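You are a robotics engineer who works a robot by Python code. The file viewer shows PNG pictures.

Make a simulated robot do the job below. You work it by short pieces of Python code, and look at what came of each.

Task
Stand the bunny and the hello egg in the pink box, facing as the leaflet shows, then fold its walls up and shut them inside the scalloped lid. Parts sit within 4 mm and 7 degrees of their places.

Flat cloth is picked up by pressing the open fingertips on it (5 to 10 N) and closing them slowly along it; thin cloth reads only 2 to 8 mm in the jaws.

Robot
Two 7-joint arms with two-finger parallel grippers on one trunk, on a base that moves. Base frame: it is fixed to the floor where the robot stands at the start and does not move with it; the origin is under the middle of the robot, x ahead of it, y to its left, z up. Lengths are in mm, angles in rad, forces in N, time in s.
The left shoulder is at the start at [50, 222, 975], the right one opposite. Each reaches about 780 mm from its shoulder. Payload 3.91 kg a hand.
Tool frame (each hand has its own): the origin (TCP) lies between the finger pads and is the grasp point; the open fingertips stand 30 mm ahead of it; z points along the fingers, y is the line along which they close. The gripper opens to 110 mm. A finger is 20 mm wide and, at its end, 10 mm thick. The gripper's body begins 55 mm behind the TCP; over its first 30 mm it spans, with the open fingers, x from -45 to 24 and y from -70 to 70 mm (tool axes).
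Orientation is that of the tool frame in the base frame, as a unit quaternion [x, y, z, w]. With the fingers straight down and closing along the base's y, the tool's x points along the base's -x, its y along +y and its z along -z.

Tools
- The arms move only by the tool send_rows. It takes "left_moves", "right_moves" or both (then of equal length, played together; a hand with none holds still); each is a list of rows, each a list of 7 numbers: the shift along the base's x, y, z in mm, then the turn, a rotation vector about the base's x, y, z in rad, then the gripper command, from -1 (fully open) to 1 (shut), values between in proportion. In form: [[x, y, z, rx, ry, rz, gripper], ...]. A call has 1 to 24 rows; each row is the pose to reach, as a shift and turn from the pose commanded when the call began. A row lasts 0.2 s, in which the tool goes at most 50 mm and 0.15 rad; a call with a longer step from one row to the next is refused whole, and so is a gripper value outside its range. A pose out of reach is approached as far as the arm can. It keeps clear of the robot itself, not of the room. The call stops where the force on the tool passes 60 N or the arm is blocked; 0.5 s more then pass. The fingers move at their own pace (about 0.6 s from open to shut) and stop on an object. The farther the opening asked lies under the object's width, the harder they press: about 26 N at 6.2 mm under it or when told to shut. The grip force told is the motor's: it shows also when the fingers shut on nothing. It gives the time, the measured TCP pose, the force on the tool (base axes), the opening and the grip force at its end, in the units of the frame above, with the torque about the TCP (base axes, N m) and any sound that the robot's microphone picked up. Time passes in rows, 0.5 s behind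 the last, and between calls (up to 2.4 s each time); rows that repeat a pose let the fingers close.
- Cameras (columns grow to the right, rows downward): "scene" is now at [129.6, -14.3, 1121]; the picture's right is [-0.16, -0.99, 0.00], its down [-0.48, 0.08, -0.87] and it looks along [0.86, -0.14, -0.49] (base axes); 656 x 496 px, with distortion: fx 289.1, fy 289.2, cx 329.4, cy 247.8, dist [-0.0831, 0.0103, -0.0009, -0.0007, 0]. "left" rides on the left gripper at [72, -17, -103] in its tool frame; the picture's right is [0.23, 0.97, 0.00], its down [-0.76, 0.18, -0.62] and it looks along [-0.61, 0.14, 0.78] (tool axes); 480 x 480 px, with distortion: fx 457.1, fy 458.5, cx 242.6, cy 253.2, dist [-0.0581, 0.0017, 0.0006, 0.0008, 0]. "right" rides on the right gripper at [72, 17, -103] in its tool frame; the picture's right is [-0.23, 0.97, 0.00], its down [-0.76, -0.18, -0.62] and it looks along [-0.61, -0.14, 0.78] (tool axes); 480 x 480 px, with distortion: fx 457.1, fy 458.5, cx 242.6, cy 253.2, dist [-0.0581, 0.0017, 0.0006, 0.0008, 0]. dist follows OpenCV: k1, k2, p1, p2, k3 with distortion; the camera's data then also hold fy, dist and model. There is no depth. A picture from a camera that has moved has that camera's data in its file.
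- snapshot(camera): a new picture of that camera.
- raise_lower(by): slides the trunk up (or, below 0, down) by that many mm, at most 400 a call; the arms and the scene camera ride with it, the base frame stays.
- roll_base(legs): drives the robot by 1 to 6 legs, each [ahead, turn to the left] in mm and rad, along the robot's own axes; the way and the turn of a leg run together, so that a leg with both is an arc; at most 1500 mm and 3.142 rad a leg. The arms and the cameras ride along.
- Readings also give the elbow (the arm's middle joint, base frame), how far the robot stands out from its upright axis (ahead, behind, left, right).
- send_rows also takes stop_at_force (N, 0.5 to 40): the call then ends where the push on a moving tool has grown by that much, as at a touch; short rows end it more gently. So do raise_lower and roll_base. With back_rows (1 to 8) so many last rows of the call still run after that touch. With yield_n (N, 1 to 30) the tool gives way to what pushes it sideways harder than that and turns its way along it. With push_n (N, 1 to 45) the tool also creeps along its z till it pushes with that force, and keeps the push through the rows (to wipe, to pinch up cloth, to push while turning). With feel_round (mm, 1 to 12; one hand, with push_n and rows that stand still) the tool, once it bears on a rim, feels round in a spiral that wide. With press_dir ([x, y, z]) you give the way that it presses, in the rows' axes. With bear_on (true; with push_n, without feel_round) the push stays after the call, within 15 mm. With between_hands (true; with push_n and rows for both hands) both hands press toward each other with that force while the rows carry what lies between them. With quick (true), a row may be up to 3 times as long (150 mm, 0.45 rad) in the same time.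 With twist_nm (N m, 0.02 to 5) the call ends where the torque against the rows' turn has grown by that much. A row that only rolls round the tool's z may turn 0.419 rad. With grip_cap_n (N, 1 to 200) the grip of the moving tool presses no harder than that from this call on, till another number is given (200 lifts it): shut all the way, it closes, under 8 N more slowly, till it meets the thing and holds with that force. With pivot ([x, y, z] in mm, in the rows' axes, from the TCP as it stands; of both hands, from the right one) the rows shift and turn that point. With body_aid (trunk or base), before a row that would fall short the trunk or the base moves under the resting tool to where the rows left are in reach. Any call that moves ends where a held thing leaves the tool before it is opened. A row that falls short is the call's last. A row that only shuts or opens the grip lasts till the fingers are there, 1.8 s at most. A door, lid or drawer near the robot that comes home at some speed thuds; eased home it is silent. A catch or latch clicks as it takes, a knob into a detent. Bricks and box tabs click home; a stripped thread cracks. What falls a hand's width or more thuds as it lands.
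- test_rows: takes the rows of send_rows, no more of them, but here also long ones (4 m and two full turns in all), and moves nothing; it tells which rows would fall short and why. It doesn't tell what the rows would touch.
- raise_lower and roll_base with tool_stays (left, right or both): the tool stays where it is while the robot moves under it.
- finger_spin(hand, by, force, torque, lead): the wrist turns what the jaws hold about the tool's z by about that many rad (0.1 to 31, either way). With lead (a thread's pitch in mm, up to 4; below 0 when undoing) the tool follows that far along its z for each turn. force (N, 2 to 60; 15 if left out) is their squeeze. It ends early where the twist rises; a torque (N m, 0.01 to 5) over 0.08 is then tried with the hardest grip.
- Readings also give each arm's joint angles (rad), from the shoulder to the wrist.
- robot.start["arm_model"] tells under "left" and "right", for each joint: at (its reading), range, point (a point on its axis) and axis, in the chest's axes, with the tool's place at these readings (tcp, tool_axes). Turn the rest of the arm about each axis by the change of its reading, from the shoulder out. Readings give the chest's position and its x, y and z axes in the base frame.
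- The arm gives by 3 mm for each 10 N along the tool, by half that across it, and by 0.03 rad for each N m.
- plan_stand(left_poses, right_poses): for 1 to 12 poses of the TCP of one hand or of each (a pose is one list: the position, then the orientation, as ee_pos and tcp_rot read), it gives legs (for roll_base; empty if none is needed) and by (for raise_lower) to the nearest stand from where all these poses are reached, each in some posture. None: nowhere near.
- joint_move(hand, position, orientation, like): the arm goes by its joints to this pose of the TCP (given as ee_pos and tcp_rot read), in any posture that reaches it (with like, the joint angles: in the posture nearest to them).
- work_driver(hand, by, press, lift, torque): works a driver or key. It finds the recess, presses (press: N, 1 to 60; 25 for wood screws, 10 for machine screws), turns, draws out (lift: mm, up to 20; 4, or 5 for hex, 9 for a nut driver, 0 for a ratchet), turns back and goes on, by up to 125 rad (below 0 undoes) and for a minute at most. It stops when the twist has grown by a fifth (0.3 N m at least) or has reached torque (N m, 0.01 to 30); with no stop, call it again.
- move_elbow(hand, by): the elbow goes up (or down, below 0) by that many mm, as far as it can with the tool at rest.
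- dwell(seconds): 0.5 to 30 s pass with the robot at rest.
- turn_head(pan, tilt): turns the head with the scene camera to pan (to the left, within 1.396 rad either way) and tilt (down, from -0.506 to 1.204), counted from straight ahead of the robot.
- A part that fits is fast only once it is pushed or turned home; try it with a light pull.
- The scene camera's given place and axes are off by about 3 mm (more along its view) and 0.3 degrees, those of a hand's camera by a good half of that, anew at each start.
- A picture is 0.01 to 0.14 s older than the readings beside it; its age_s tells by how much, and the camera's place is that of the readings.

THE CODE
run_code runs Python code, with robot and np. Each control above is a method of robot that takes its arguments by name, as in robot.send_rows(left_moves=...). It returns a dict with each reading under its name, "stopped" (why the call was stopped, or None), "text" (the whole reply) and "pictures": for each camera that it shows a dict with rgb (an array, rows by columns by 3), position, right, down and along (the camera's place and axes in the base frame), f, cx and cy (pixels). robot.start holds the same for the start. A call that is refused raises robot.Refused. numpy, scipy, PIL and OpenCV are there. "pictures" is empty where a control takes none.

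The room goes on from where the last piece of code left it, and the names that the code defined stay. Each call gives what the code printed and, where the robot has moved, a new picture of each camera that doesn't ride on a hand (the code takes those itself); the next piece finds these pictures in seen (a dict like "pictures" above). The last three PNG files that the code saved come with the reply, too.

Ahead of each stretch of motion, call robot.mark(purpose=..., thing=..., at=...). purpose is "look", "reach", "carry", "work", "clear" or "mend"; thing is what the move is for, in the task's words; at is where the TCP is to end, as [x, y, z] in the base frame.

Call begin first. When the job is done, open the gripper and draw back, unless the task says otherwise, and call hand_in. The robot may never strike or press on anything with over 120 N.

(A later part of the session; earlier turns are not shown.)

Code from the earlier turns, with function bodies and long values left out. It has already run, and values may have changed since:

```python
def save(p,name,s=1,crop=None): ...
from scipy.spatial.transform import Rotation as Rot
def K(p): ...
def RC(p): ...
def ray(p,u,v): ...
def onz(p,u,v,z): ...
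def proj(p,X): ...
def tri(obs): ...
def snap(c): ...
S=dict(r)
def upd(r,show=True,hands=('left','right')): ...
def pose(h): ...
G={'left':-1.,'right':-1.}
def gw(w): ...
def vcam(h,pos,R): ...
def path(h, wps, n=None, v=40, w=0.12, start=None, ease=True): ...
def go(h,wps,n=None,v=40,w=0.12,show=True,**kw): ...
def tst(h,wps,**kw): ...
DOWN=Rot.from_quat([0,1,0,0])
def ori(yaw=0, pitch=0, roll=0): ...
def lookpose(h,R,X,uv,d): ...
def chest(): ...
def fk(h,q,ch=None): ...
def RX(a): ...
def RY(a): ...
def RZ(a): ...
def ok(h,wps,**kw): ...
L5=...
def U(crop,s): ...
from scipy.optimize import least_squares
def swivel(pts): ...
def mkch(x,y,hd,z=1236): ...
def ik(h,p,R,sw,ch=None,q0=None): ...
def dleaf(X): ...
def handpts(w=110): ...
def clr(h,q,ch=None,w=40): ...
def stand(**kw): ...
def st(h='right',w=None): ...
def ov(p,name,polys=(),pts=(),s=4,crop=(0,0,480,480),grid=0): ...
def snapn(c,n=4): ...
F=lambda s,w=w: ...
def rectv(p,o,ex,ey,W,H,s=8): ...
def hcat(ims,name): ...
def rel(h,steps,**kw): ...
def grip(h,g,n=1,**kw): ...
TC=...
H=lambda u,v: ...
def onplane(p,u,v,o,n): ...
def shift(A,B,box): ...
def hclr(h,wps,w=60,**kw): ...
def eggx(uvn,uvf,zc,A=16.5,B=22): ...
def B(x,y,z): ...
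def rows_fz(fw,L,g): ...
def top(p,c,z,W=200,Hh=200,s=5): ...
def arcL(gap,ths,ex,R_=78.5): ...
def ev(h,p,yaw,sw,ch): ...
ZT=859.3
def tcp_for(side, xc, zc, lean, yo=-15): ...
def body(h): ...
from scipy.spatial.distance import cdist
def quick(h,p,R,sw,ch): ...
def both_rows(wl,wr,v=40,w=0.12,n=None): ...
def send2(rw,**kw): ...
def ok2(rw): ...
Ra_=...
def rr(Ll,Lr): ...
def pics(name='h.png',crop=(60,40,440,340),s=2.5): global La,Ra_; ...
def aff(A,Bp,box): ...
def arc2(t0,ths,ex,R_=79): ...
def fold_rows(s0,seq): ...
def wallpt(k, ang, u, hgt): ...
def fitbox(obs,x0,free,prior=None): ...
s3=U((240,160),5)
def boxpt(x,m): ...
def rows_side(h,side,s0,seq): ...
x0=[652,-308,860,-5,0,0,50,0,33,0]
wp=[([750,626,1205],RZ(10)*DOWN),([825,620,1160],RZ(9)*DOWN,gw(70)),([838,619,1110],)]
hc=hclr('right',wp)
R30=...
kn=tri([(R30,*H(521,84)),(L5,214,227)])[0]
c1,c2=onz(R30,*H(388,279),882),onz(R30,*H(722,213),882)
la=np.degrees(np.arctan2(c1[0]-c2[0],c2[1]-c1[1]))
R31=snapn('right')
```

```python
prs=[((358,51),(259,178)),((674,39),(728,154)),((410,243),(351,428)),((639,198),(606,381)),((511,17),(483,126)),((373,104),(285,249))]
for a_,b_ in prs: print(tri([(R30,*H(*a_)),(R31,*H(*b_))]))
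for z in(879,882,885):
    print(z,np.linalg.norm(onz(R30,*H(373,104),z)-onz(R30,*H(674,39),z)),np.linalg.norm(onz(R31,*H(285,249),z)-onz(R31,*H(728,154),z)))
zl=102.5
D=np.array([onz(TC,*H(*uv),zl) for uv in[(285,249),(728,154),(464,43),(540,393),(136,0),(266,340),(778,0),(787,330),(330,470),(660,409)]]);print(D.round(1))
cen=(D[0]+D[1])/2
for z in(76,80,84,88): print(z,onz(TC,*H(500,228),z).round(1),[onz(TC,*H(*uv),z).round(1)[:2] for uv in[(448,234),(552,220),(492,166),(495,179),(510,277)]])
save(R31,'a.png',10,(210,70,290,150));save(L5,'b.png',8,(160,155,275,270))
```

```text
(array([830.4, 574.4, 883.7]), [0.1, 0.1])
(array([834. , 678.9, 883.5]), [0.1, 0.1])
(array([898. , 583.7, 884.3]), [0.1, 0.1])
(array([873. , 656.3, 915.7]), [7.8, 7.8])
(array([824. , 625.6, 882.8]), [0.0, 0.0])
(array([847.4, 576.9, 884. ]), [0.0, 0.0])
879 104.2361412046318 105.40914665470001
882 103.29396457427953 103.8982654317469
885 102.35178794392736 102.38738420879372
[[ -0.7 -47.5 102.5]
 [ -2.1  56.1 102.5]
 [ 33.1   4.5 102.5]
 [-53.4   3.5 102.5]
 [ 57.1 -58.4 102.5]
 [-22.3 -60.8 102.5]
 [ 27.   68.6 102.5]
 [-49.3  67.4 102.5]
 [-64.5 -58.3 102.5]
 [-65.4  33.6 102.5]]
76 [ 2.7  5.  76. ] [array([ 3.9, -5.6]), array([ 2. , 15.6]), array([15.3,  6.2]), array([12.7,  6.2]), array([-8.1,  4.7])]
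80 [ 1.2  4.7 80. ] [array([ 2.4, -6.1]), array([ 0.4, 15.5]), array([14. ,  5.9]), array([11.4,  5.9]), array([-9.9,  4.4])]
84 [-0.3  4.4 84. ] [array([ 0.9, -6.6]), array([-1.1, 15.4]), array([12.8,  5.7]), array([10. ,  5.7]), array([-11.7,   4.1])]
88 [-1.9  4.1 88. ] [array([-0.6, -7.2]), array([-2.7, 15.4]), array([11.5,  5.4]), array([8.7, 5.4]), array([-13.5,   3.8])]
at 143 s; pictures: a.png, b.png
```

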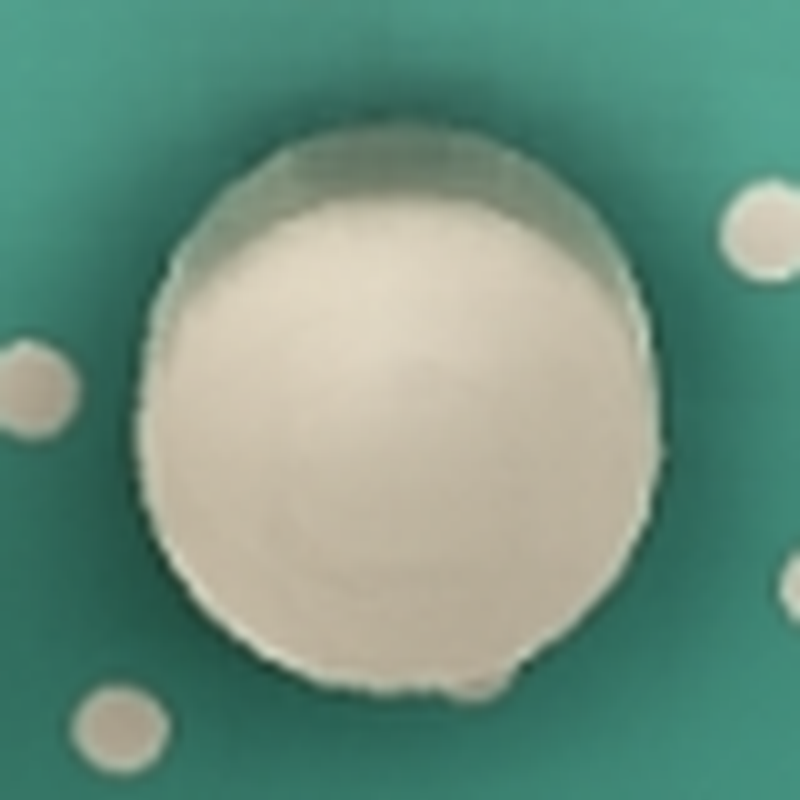

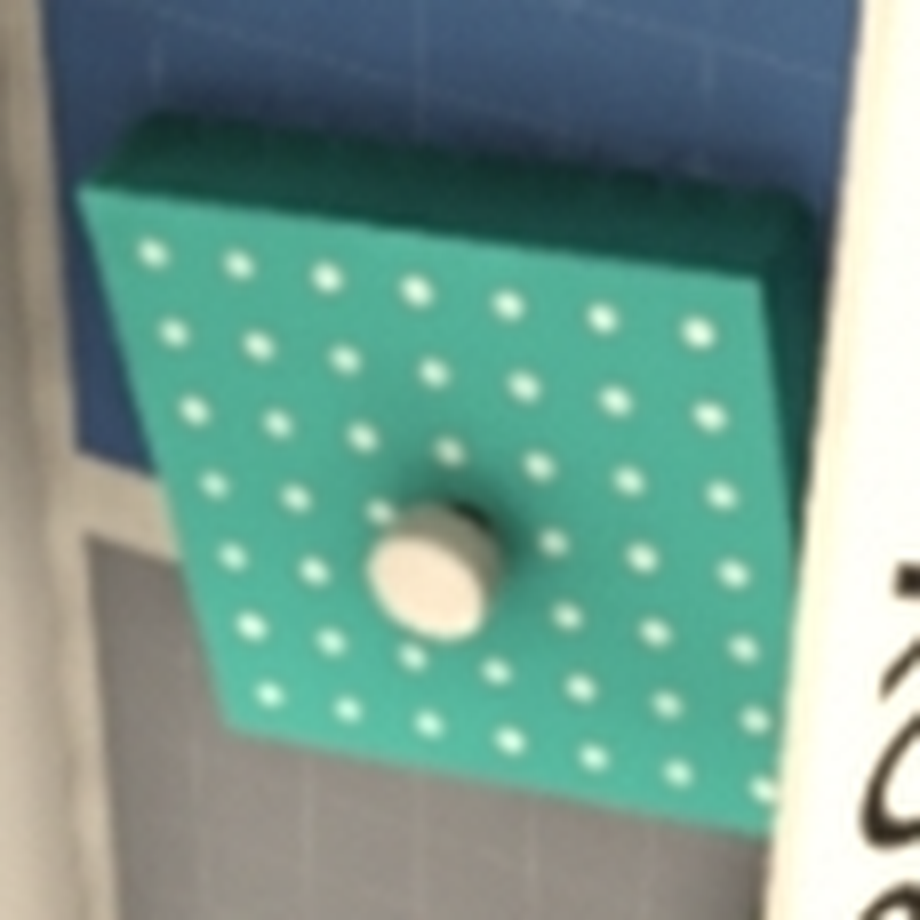

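```python
d=pose('right')[1].apply([-1.0,4.3,0]);d[2]=0
rel('right',[(d+[0,0,-35],RZ(-0.77),gw(45)),(d+[0,0,-68.5],RZ(-0.77),gw(38))],v=20);st()
R32=snapn('right');save(R32,'r0.png',2);print(R32['position'])
```

```text
t 144.3 stopped: None ["right joints allow a turn about the tool's z of: [5.236, -0.698]"]
  right [841.7, 630.9, 916.0] [-0.062, 0.998, -0.004, -0.003] F [-0.5, 0.6, 0.3] T [0.0, 0.03, 0.01] w 39.4 g 0.1
  q [1.639, 1.255, -2.183, 1.082, -1.269, 1.112, -2.161] elbow [706.7, 407.8, 1232.3] {'upper': 50, 'fore': 44, 'wrist': 98, 'hand': 72, 'sw': -62} chest z 1234.0
[ 767.1  639.3 1020.5]
at 144 s; pictures: scene, r0.png
```

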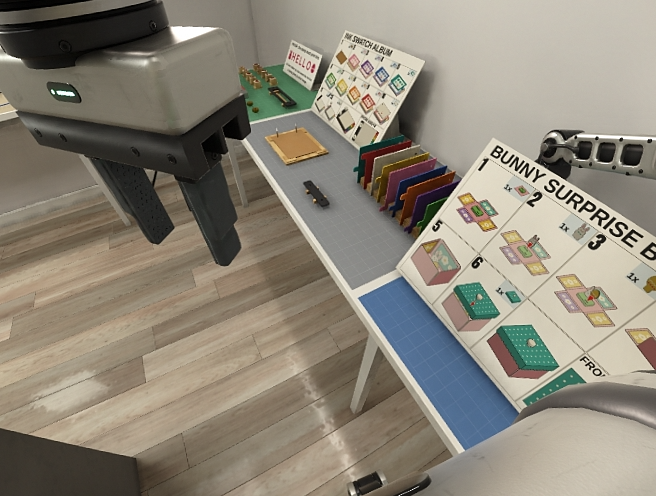

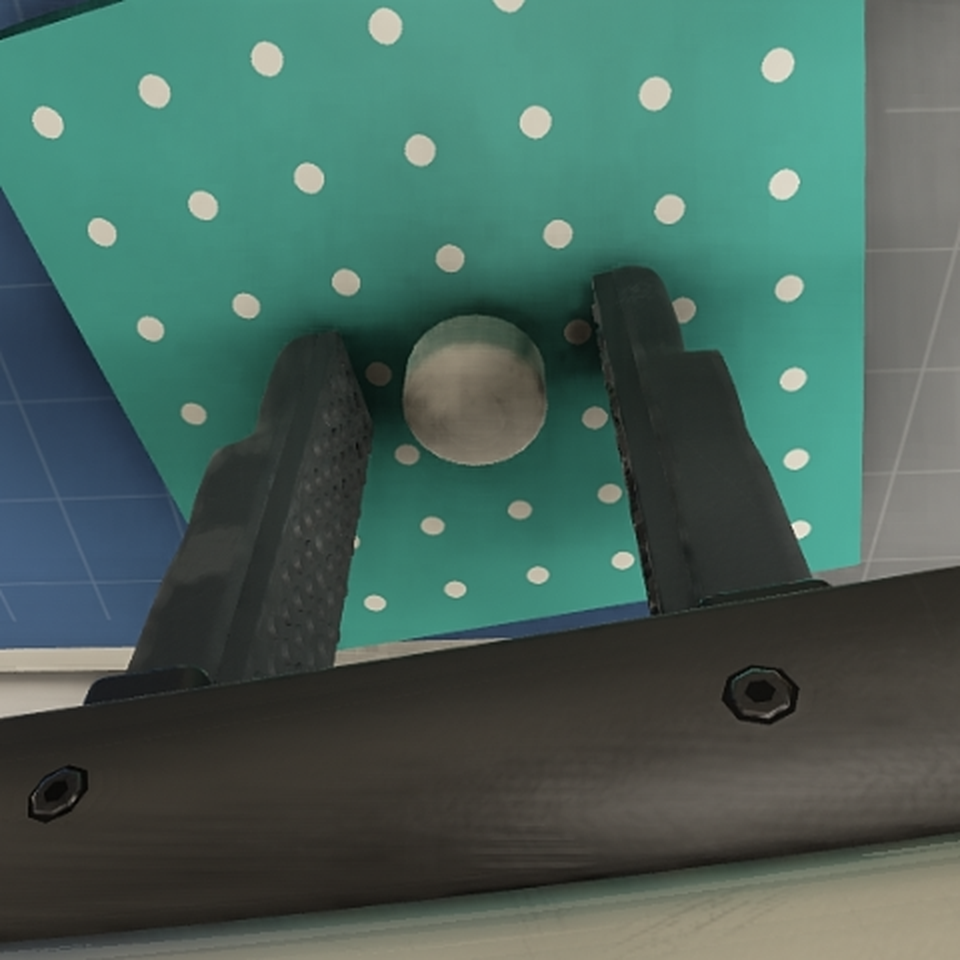

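```python
from scipy import ndimage as ndi
DS=17.14
DOTS=np.array([[i*DS,j*DS,0] for i in range(-3,4) for j in range(-3,4) if(i,j)!=(0,0)])
def blobs(p,amin=25,amax=330):
    im=np.asarray(p['rgb']).astype(float);m=(im[...,0]>0.8*im[...,1])&(im.sum(2)>250)
    lab,n=ndi.label(m);out=[]
    for i,sl_ in enumerate(ndi.find_objects(lab)):
        mm=lab[sl_]==i+1;A=mm.sum();h_,w_=mm.shape
        if amin<A<amax and A>0.62*h_*w_ and sl_[0].start>0 and sl_[1].start>0 and 0.5<h_/w_<1.6:
            y,x=ndi.center_of_mass(mm);out.append((x+sl_[1].start,y+sl_[0].start))
    return np.array(out)
LT=np.array([0,0,33.,0,0,0])
def lidpose(p,show=True):
    global LT
    b_=blobs(p);x=LT.copy()
    P=lambda x:proj(TC,Rot.from_rotvec(x[3:],degrees=True).apply(DOTS)+x[:3])
    for thr in(18,5,1.2):
        Dm=cdist(P(x),b_);j=Dm.argmin(1);k=Dm.min(1)<thr
        s=least_squares(lambda x:(P(x)[k]-b_[j[k]]).ravel(),x,loss='soft_l1');x=s.x
    LT=x
    if show: print('lid in tool',x.round(2),'n',k.sum(),'rms',np.sqrt(np.mean(s.fun**2)).round(2))
    return x
lidpose(R32)
if np.abs(LT[:2]).max()<2.5:
    grip('right',1.0);lidpose(snapn('right'))
    robot.mark(purpose='carry',thing='scalloped lid',at=[700,-310,990])
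    p,R=pose('right')
    wp=[(p+[0,0,100],),(p+[-10,0,270],),(p+[-70,-5,315],),([540,630,1240],RZ(20)*DOWN)]
    hc=hclr('right',wp);print(hc)
    if S['right_gripper_width']>17 and ok('right',wp):
        go('right',wp,v=42);st();R33=snapn('right');lidpose(R33)
        P24=snapn('scene');save(P24,'s.png',4,(380,0,656,260))
```

```text
lid in tool [-0.51 -0.27 32.18 -0.38 -0.2  -0.41] n 33 rms 0.18
t 144.8 stopped: None ["right joints allow a turn about the tool's z of: [5.236, -0.698]"]
  right [841.9, 631.1, 916.1] [-0.066, 0.998, -0.003, -0.003] F [-0.2, 0.1, 0.0] T [0.02, -0.01, 0.02] w 20.2 g 26.2
lid in tool [-0.39 -0.12 32.13 -0.55 -0.16  0.1 ] n 33 rms 0.07
[62, 43, 44, 39, 60, 93, 117, 109, 96, 83, 75, 77, 87, 108, 137, 152]
t 148.3 stopped: None ["right joints allow a turn about the tool's z of: [4.363, -1.745]"]
  right [536.6, 631.9, 1241.1] [-0.172, 0.985, 0.004, 0.001] F [-0.1, 0.3, 0.0] T [-0.01, 0.0, -0.02] w 20.2 g 26.0
  q [2.414, 1.131, -1.869, 1.977, -1.063, 1.857, -1.262] elbow [689.2, 402.2, 1340.0] {'upper': 144, 'fore': 169, 'wrist': 248, 'hand': 161, 'sw': -90} chest z 1235.2
lid in tool [-0.36 -0.13 32.08 -0.54 -0.13  0.08] n 32 rms 0.06
at 148 s; pictures: scene, s.png
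```

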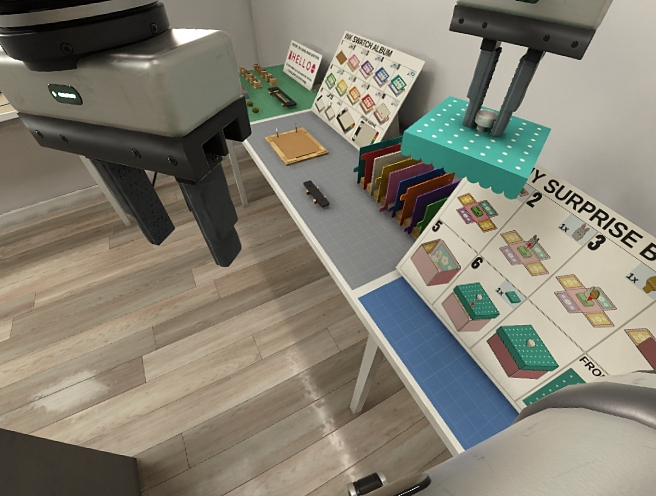

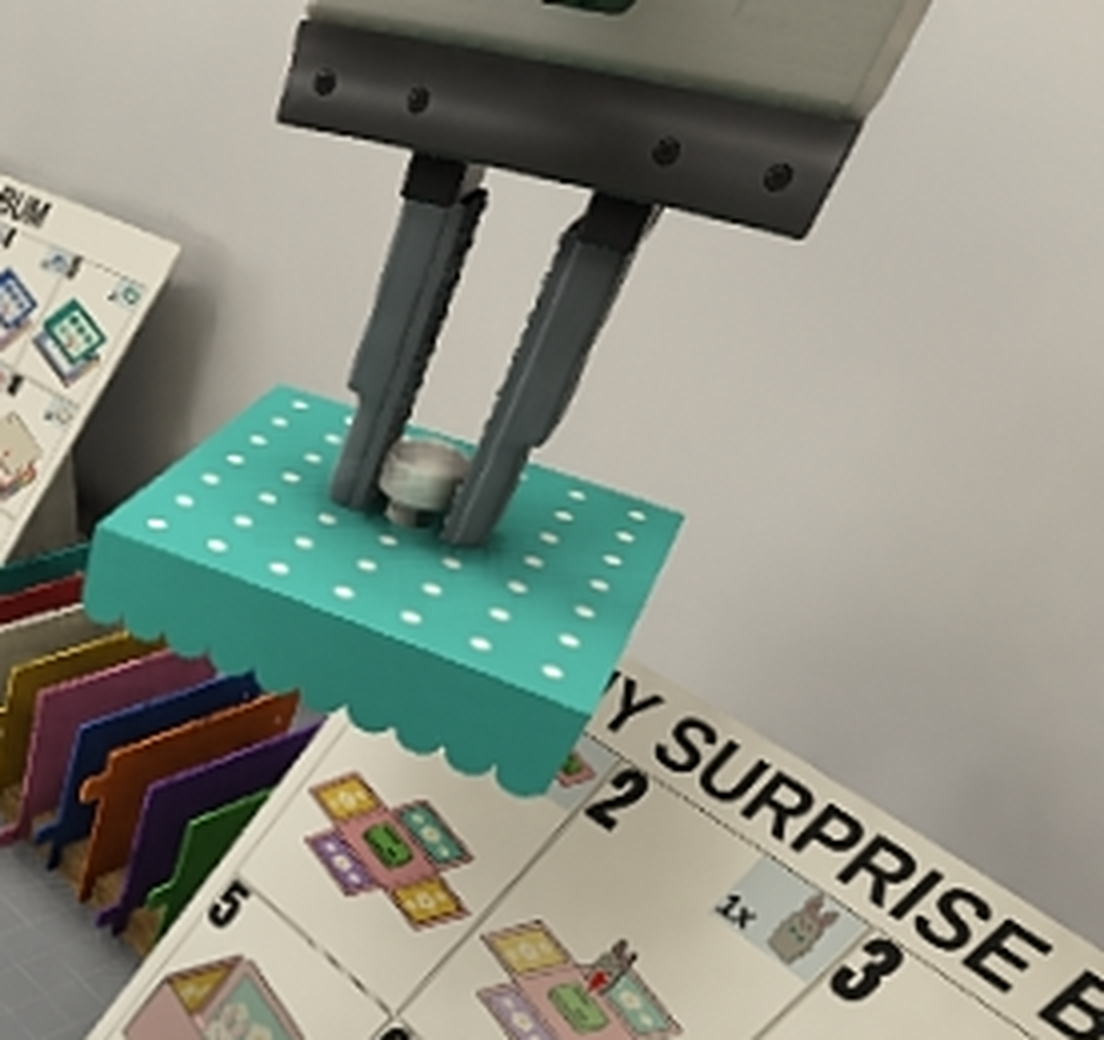

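```python
upd(robot.roll_base(legs=[[-200,0.225],[-300,0]]),False);x0_,y0_,h0=S['robot x, y, heading'];print(x0_,y0_,h0)
a_=np.arctan2(y0_+440,x0_-174);t_=2*(a_-h0)
upd(robot.roll_base(legs=[[-float(np.hypot(y0_+440,x0_-174)),float(t_)],[0,float(np.radians(33)-h0-t_)]]));print(S['robot x, y, heading'])
P25=snapn('scene');save(P25,'s.png',5,(240,160,420,340));st('left');st('right')
```

```text
169.3 -137.1 1.582
t 156.1 stopped: None []
  left [408.5, -275.2, 1223.8] [0.069, 0.998, -0.003, -0.001] F [-0.6, -0.2, 0.2] T [0.0, 0.0, 0.0] w 50.7 g 0.1
  right [613.7, -504.0, 1241.9] [0.23, 0.973, 0.003, 0.002] F [0.1, 0.3, -0.4] T [-0.02, 0.02, 0.0] w 20.2 g 25.8
[175.6, -436.7, 0.546]
  q [2.276, 0.347, -1.63, 1.96, -0.883, 1.499, -2.262] elbow [245.0, -38.3, 1420.3] {'upper': 382, 'fore': 286, 'wrist': 236, 'hand': 150, 'sw': 63} chest z 1236.0
  q [2.412, 1.133, -1.866, 1.979, -1.063, 1.857, -1.262] elbow [554.9, -773.0, 1340.5] {'upper': 412, 'fore': 387, 'wrist': 346, 'hand': 284, 'sw': -90} chest z 1236.0
at 156 s; pictures: scene, s.png
```

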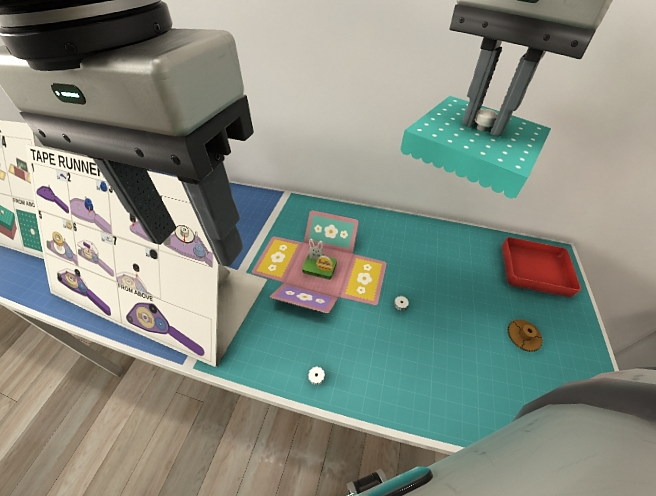

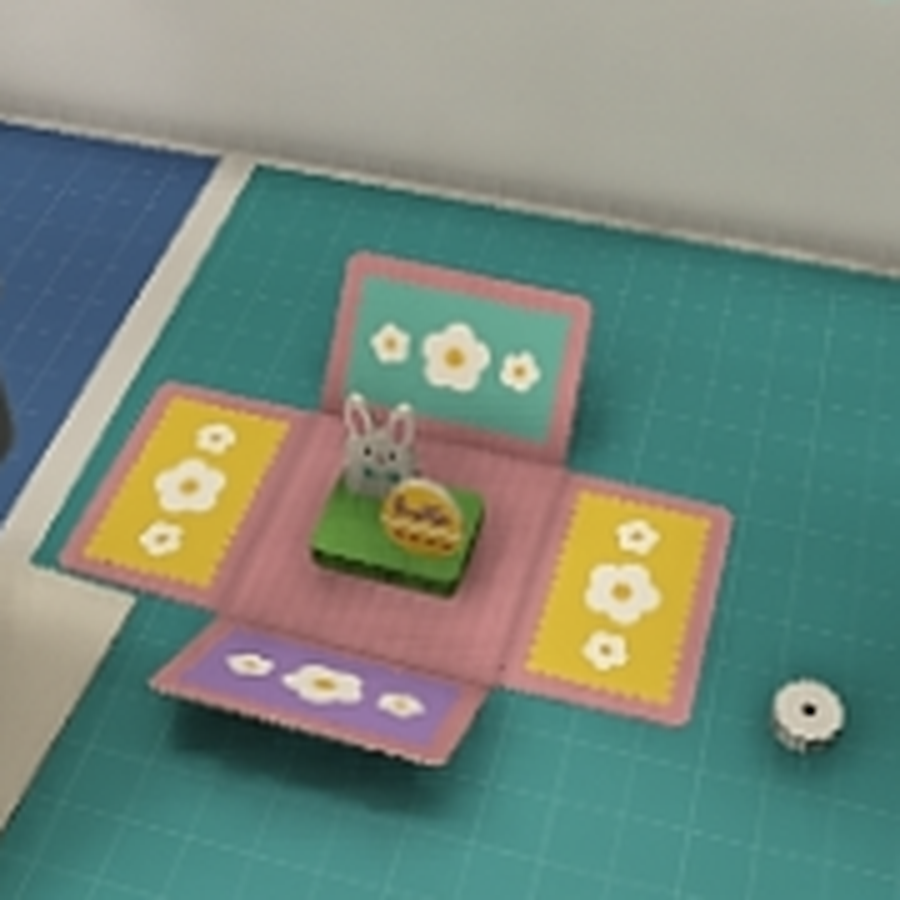

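```python
oH=[(P25,s3(638,537),('f',30.3,-97,0)),(P25,s3(622,592),('f',0,-97,0)),(P25,s3(605,650),('f',-30.3,-97,0)),(P25,s3(216,438),('f',30.3,97,0)),(P25,s3(189,487),('f',0,97,0)),(P25,s3(160,539),('f',-30.3,97,0)),(P25,s3(519,372),(0,-30.3,39)),(P25,s3(455,358),(0,0,39)),(P25,s3(391,344),(0,30.3,39)),(P25,s3(323,684),(2,0,39))]
xH=fitbox(oH,x0,[0,1,2,3,6,8])
BC=np.array([653,-307,0]);BA=-5.3
def lid_tcp(kx,kz,tilt,spin=0,yo=0):
    # K: the lid's inner top corner on the far side (station axes); tilt raises the near side; spin: hand yaw relative to the station
    Rl_=RZ(BA)*RY(tilt);R=Rl_*RZ(spin)*DOWN*Rot.from_rotvec(LT[3:],degrees=True).inv()
    c_=B(kx,yo,ZT+kz)+Rl_.apply([-62,0,1.5])
    return c_-R.apply(LT[:3]),R
wl=[(tcp_for(-1,175,200,15,-8)[0],tcp_for(-1,175,200,15,-8)[1]),tcp_for(-1,160,80,40,-8),tcp_for(-1,140,42,48,-8)]
wr=[lid_tcp(105,190,14,-4,-30),lid_tcp(124,100,18)]
rw=both_rows(wl,wr);hc=hclr('left',wl);print(hc,hclr('right',wr))
if ok2(rw) and min(hc)>15:
    robot.mark(purpose='carry',thing='scalloped lid',at=list(map(float,lid_tcp(112,65,18)[0])))
    send2(rw);st('left');st('right')
    pics(crop=(0,0,480,400),s=2);P26=snapn('scene');save(P26,'s.png',6,(260,130,410,300))
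```

```text
xyz [ 647.4 -306.2  862.8] yaw,pitch,roll [-5.4  0.   0. ] walls [53.8  0.  35.1  0. ] rms 0.17
[134, 109, 86, 69, 60, 51, 43, 36, 28, 28] [263, 237, 214, 193, 173, 151, 133, 122, 119, 121]
left hand would fall short: row 9, 10 (row 9: joint 5 at its end (1 is at the shoulder); short by 3.0 mm and 0.017 rad; another posture of the arm reaches the last pose; with body_aid the robot looks for a place from which the rows are in reach)
at 156 s; pictures: scene
```

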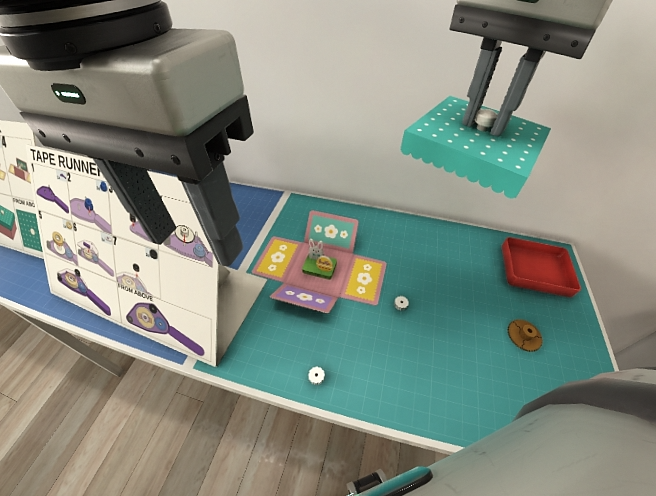

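```python
for k in[(140,42,26),(100,58,35),(56,51,45),(80,45,45)]:
  for sw in(57,75):
    q,e_=ik('left',*tcp_for(-1,*k,-8),sw,q0=[1.75,-0.07,-2.2,1.8,-2,0.8,-1.7]);print(k,q.round(2),round(e_,1),clr('left',q))
wl=[tcp_for(-1,175,200,12,-8),tcp_for(-1,160,80,24,-8),tcp_for(-1,138,40,26,-8)]
rw=both_rows(wl,wr);hc=hclr('left',wl);print(hc)
if ok2(rw) and min(hc)>15:
    robot.mark(purpose='carry',thing='scalloped lid',at=list(map(float,lid_tcp(112,65,18)[0])))
    send2(rw);st('left');st('right')
    pics(crop=(0,0,480,400),s=2);P26=snapn('scene');save(P26,'s.png',6,(260,130,410,300))
```

```text
(140, 42, 26) [ 1.76  0.02 -2.25  2.02 -2.29  0.86 -1.42] 0.0 {'upper': 208, 'fore': 100, 'wrist': 71, 'hand': 27, 'sw': 57}
(140, 42, 26) [ 1.54  0.16 -2.06  2.02 -2.33  1.06 -1.64] 0.0 {'upper': 197, 'fore': 97, 'wrist': 71, 'hand': 27, 'sw': 75}
(100, 58, 35) [ 1.75  0.   -2.25  1.97 -2.47  0.87 -1.32] 0.0 {'upper': 204, 'fore': 92, 'wrist': 64, 'hand': 27, 'sw': 57}
(100, 58, 35) [ 1.53  0.15 -2.05  1.97 -2.49  1.04 -1.57] 0.0 {'upper': 193, 'fore': 89, 'wrist': 64, 'hand': 27, 'sw': 75}
(56, 51, 45) [ 1.67 -0.04 -2.29  1.84 -2.74  0.88 -1.17] 0.0 {'upper': 182, 'fore': 70, 'wrist': 55, 'hand': 28, 'sw': 57}
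(56, 51, 45) [ 1.47  0.1  -2.09  1.84 -2.75  0.98 -1.46] 0.0 {'upper': 177, 'fore': 67, 'wrist': 55, 'hand': 28, 'sw': 75}
(80, 45, 45) [ 1.66 -0.03 -2.32  1.92 -2.8   0.94 -1.11] 0.0 {'upper': 183, 'fore': 82, 'wrist': 59, 'hand': 27, 'sw': 57}
(80, 45, 45) [ 1.46  0.13 -2.12  1.92 -2.81  1.03 -1.41] 0.0 {'upper': 181, 'fore': 80, 'wrist': 59, 'hand': 27, 'sw': 75}
[134, 107, 83, 65, 49, 36, 28, 28, 28]
t 158.5 stopped: None ["left joints allow a turn about the tool's z of: [1.571, -5.585]", "right joints allow a turn about the tool's z of: [5.236, -0.873]"]
  left [492.7, -301.2, 924.1] [0.044, 0.974, -0.01, 0.223] F [0.3, -0.3, 0.2] T [-0.01, 0.02, 0.04] w 50.7 g 0.2
  right [723.9, -316.2, 1009.6] [0.042, 0.987, 0.001, -0.155] F [-0.2, 0.0, -1.1] T [0.0, -0.01, -0.01] w 20.2 g 25.9
  q [1.731, 0.031, -2.225, 2.005, -2.279, 0.888, -1.454] elbow [355.5, -73.9, 1274.9] {'upper': 205, 'fore': 99, 'wrist': 71, 'hand': 29, 'sw': 59} chest z 1236.5
  q [1.641, 0.45, -1.915, 0.99, -1.063, 1.494, -2.046] elbow [624.6, -555.6, 1248.5] {'upper': 320, 'fore': 214, 'wrist': 188, 'hand': 118, 'sw': -72} chest z 1236.5
at 158 s; pictures: scene, h.png, s.png
```

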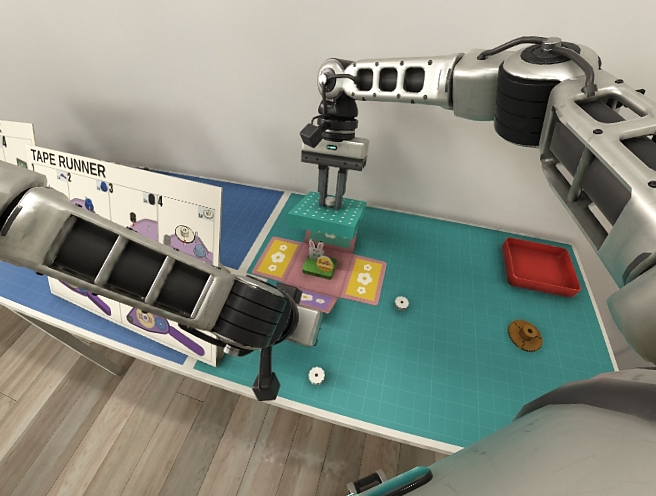

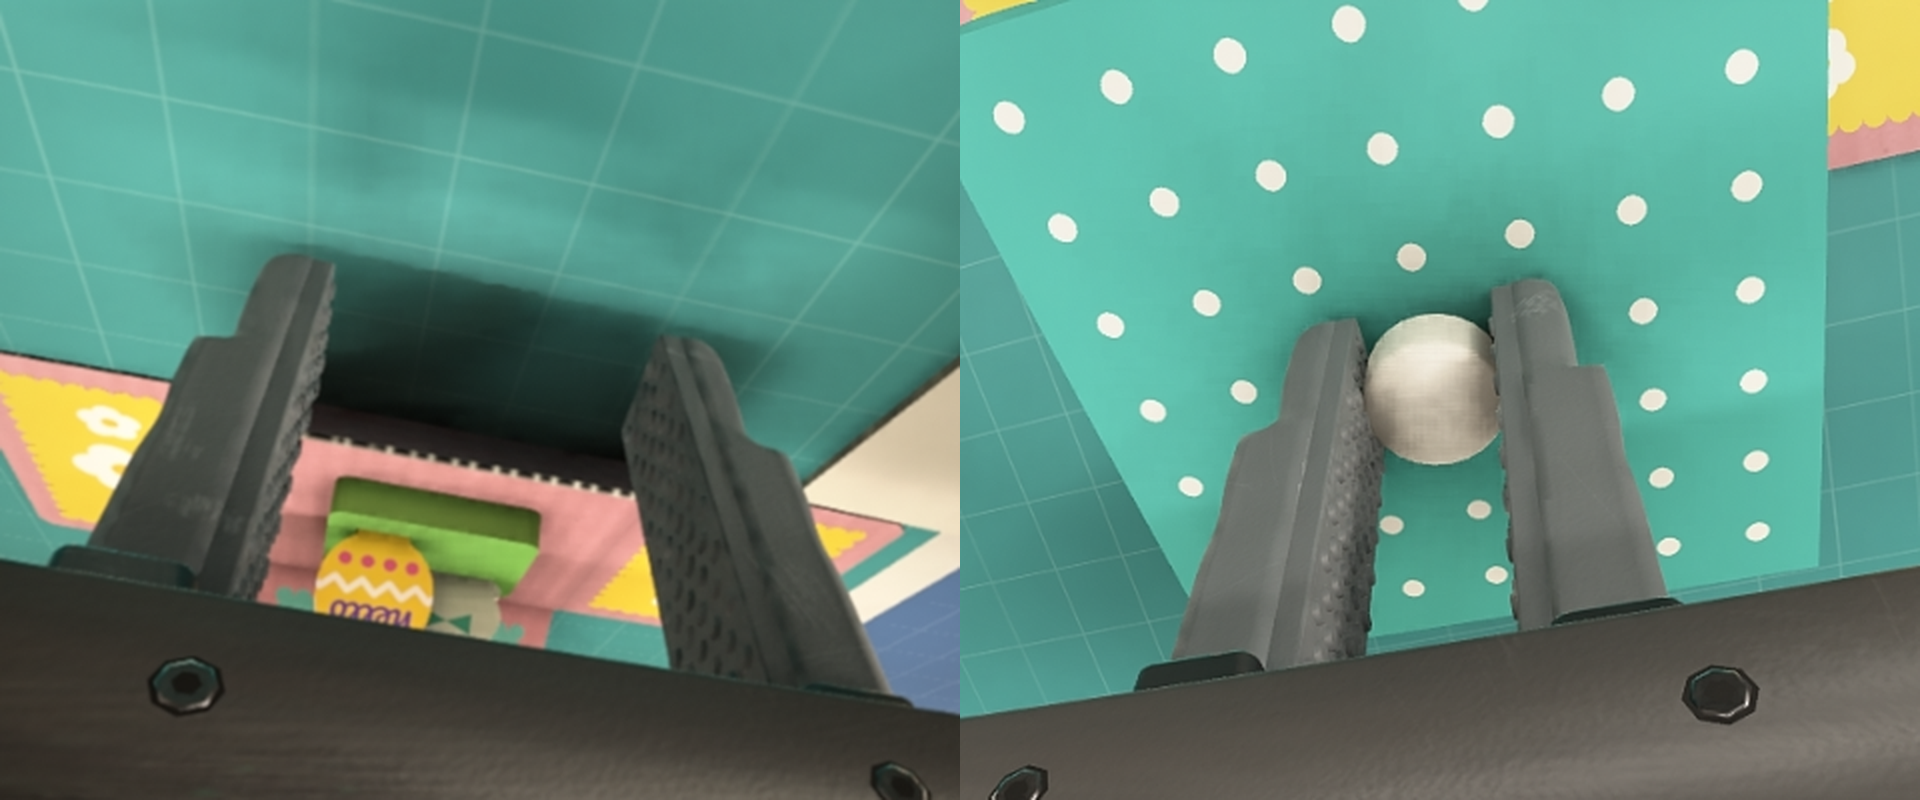

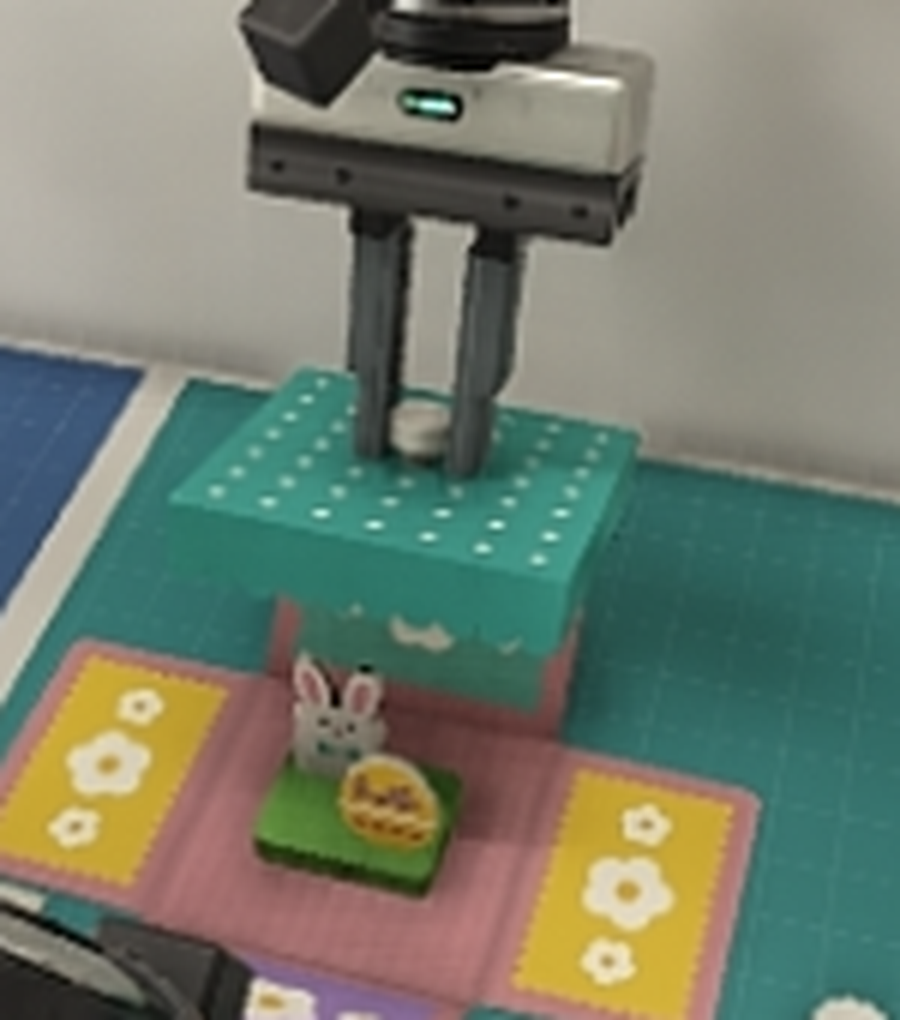

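```python
s4=U((260,130),6)
def lid_world():
    p,R=pose('right');return p+R.apply(LT[:3]),R*Rot.from_rotvec(LT[3:],degrees=True)*DOWN.inv()
def lid_head(P,obs):
    c_,Rw=lid_world()
    s=least_squares(lambda x:np.concatenate([proj(P,x+Rw.apply([*m,0]))[0]-uv for uv,m in obs]),c_);return s.x,np.sqrt(np.mean(s.fun**2))
o=[(s4(217,492),(-3*DS,3*DS)),(s4(539,560),(-3*DS,-3*DS)),(s4(601,439),(3*DS,-3*DS)),(s4(322,383),(3*DS,3*DS)),(s4(374,525),(-3*DS,0)),(s4(483,548),(-3*DS,-2*DS)),(s4(321,513),(-3*DS,DS))]
cH,e_=lid_head(P26,o);print(cH,e_,'arm',lid_world()[0])
xH2=fitbox(oH,[649,-307,861,-5.3,0,0,51,0,35,0],[0,1,3,6,8])
print('lid rel box (head)',RZ(-BA).apply(cH-xH[:3]),RZ(-BA).apply(cH-xH2[:3]),'arm',RZ(-BA).apply(lid_world()[0]-BC-[0,0,860.5]))
print('right cam: flap edge x, flower',RZ(-BA).apply(onz(Ra_,*H(910,159),860.5)-BC),RZ(-BA).apply(onz(Ra_,*H(895,62),860.5)-BC))
```

```text
[ 712.322 -315.724  978.481] 0.20135129101783672 arm [ 714.421 -315.878  978.948]
xyz [ 648.7 -305.9  861. ] yaw,pitch,roll [-5.4  0.   0. ] walls [51.9  0.  34.7  0. ] rms 0.2
lid rel box (head) [ 65.54   -3.449 115.673] [ 64.257  -3.956 117.481] arm [ 61.978  -3.166 118.448]
right cam: flap edge x, flower [ 55.269 106.71  860.5  ] [ 30.088 104.562 860.5  ]
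at 158 s; pictures: none, as the robot has not moved
```

```python
CUR={'left':tcp_for(-1,138,40,26,-8),'right':lid_tcp(125,100,18,0,-3.5)}
def seq_rows(h,poses):
    p0,R0_=CUR[h];return [[*map(float,p-p0),*map(float,(R*R0_.inv()).as_rotvec()),G[h]] for p,R in poses]
def play(left=None,right=None,**kw):
    rw={}
    if left: rw['left_moves']=seq_rows('left',left)
    if right: rw['right_moves']=seq_rows('right',right)
    if not ok2(rw): return None
    r=send2(rw,**kw);print({k:v for k,v in r.items() if 'mean' in k})
    if left: CUR['left']=left[-1]
    if right: CUR['right']=right[-1]
    return r
Lp=lambda x,z,l,yo=-8:tcp_for(-1,x,z,l,yo)
def look():
    global PS
    pics(crop=(0,0,480,400),s=2);PS=snapn('scene');save(PS,'s.png',6,(240,150,410,330));lidpose(Ra_)
robot.mark(purpose='work',thing='fold the front and back walls up into the lid',at=list(map(float,lid_tcp(61,82,0)[0])))
play([Lp(136,39,26),Lp(132,38,26),Lp(127,38,26),Lp(123,38,26),Lp(120,38,26)],[lid_tcp(125,96,18),lid_tcp(124,85,18),lid_tcp(120,73,18),lid_tcp(114,67,18),lid_tcp(109,66,18)])
look()
```

```text
t 160.0 stopped: None ["left joints allow a turn about the tool's z of: [1.571, -5.585]", "right joints allow a turn about the tool's z of: [5.236, -1.047]"]
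  left [511.4, -302.3, 918.7] [0.043, 0.974, -0.009, 0.223] F [0.0, 0.1, 0.6] T [0.02, 0.0, 0.01] w 50.7 g 0.1
  right [710.3, -311.2, 976.1] [0.043, 0.986, 0.005, -0.159] F [-0.3, -0.5, 0.3] T [0.01, -0.01, 0.01] w 20.2 g 26.7
{}
lid in tool [-0.32 -0.13 32.08 -0.5  -0.13  0.07] n 32 rms 0.06
at 160 s; pictures: scene, h.png, s.png
```

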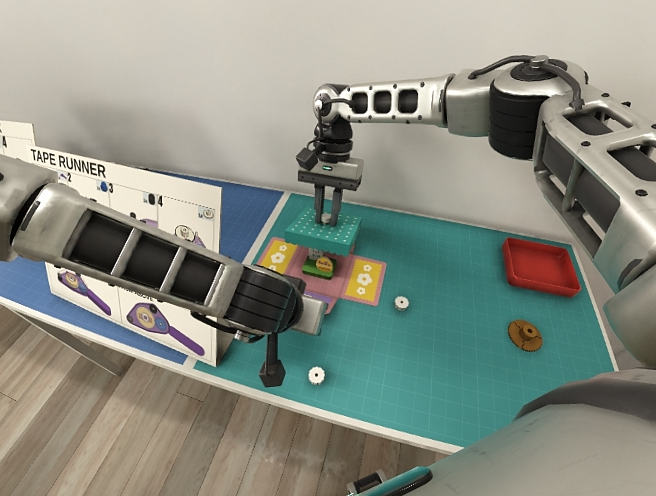

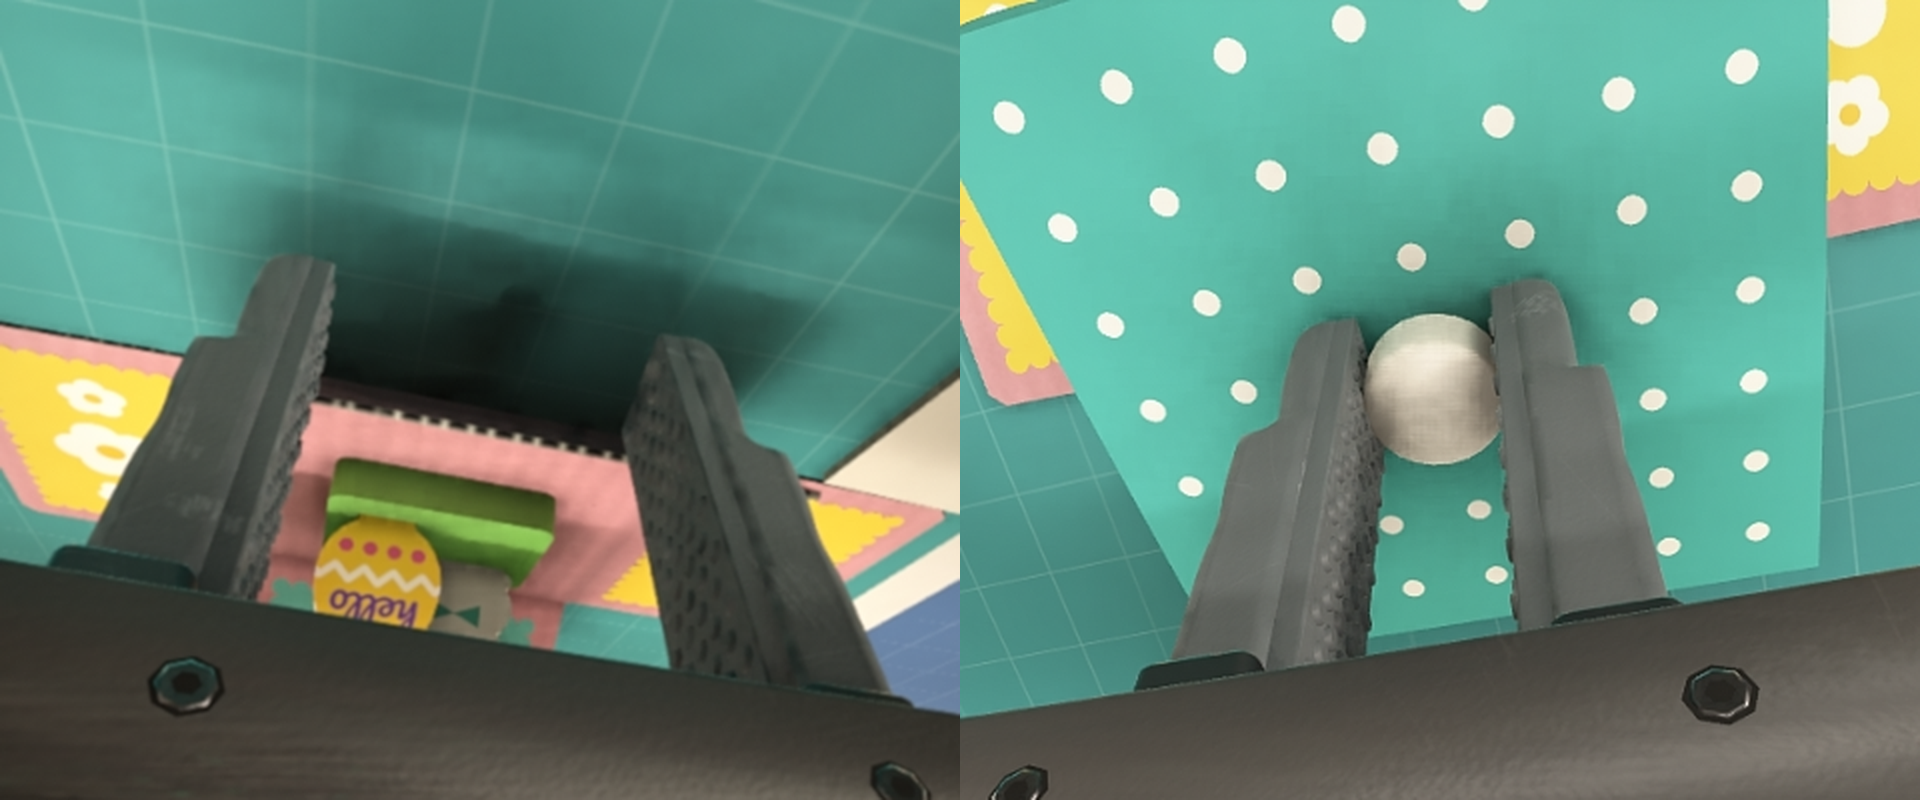

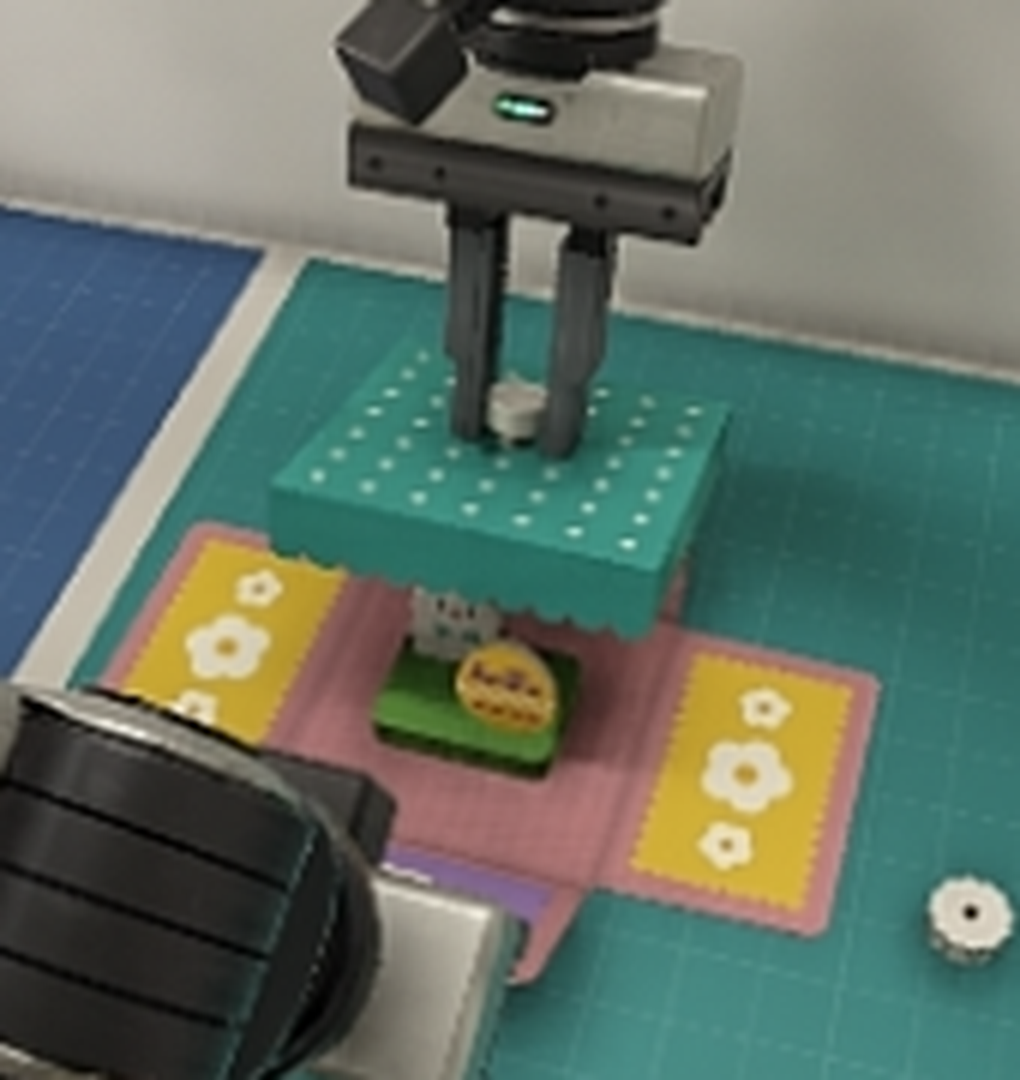

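```python
Ls_=[(116,39,26),(111,45,27),(103,53,28),(94,59,31),(85,61,34),(75,60.5,38),(66,58,42),(60,54.5,44),(56,51.5,45),(56,51.5,45)]
Rs_=[(107,66.5,18),(103,69,18),(96,73,17.5),(88.5,76.5,17),(80.5,79.5,16),(72.5,81,15),(66,82,14.5),(63,82,14),(62,82,14),(62,82,14)]
play([Lp(*k) for k in Ls_],[lid_tcp(*k) for k in Rs_]);st('left')
look()
```

```text
t 162.2 stopped: None ["left joints allow a turn about the tool's z of: [2.269, -5.061]", "right joints allow a turn about the tool's z of: [5.061, -1.222]"]
  left [567.5, -308.3, 923.7] [0.042, 0.923, -0.016, 0.382] F [-0.5, -0.6, 0.4] T [0.0, 0.03, -0.01] w 50.7 g 0.1
  right [661.3, -303.7, 989.7] [0.044, 0.992, 0.002, -0.122] F [0.5, 0.3, -0.7] T [-0.05, -0.08, 0.02] w 20.2 g 26.0
{}
  q [1.59, 0.017, -2.218, 1.848, -2.737, 0.93, -1.285] elbow [362.1, -74.9, 1231.8] {'upper': 179, 'fore': 71, 'wrist': 58, 'hand': 30, 'sw': 64} chest z 1236.9
lid in tool [-0.34 -0.14 32.09 -0.48 -0.18  0.07] n 32 rms 0.06
at 163 s; pictures: scene, h.png, s.png
```

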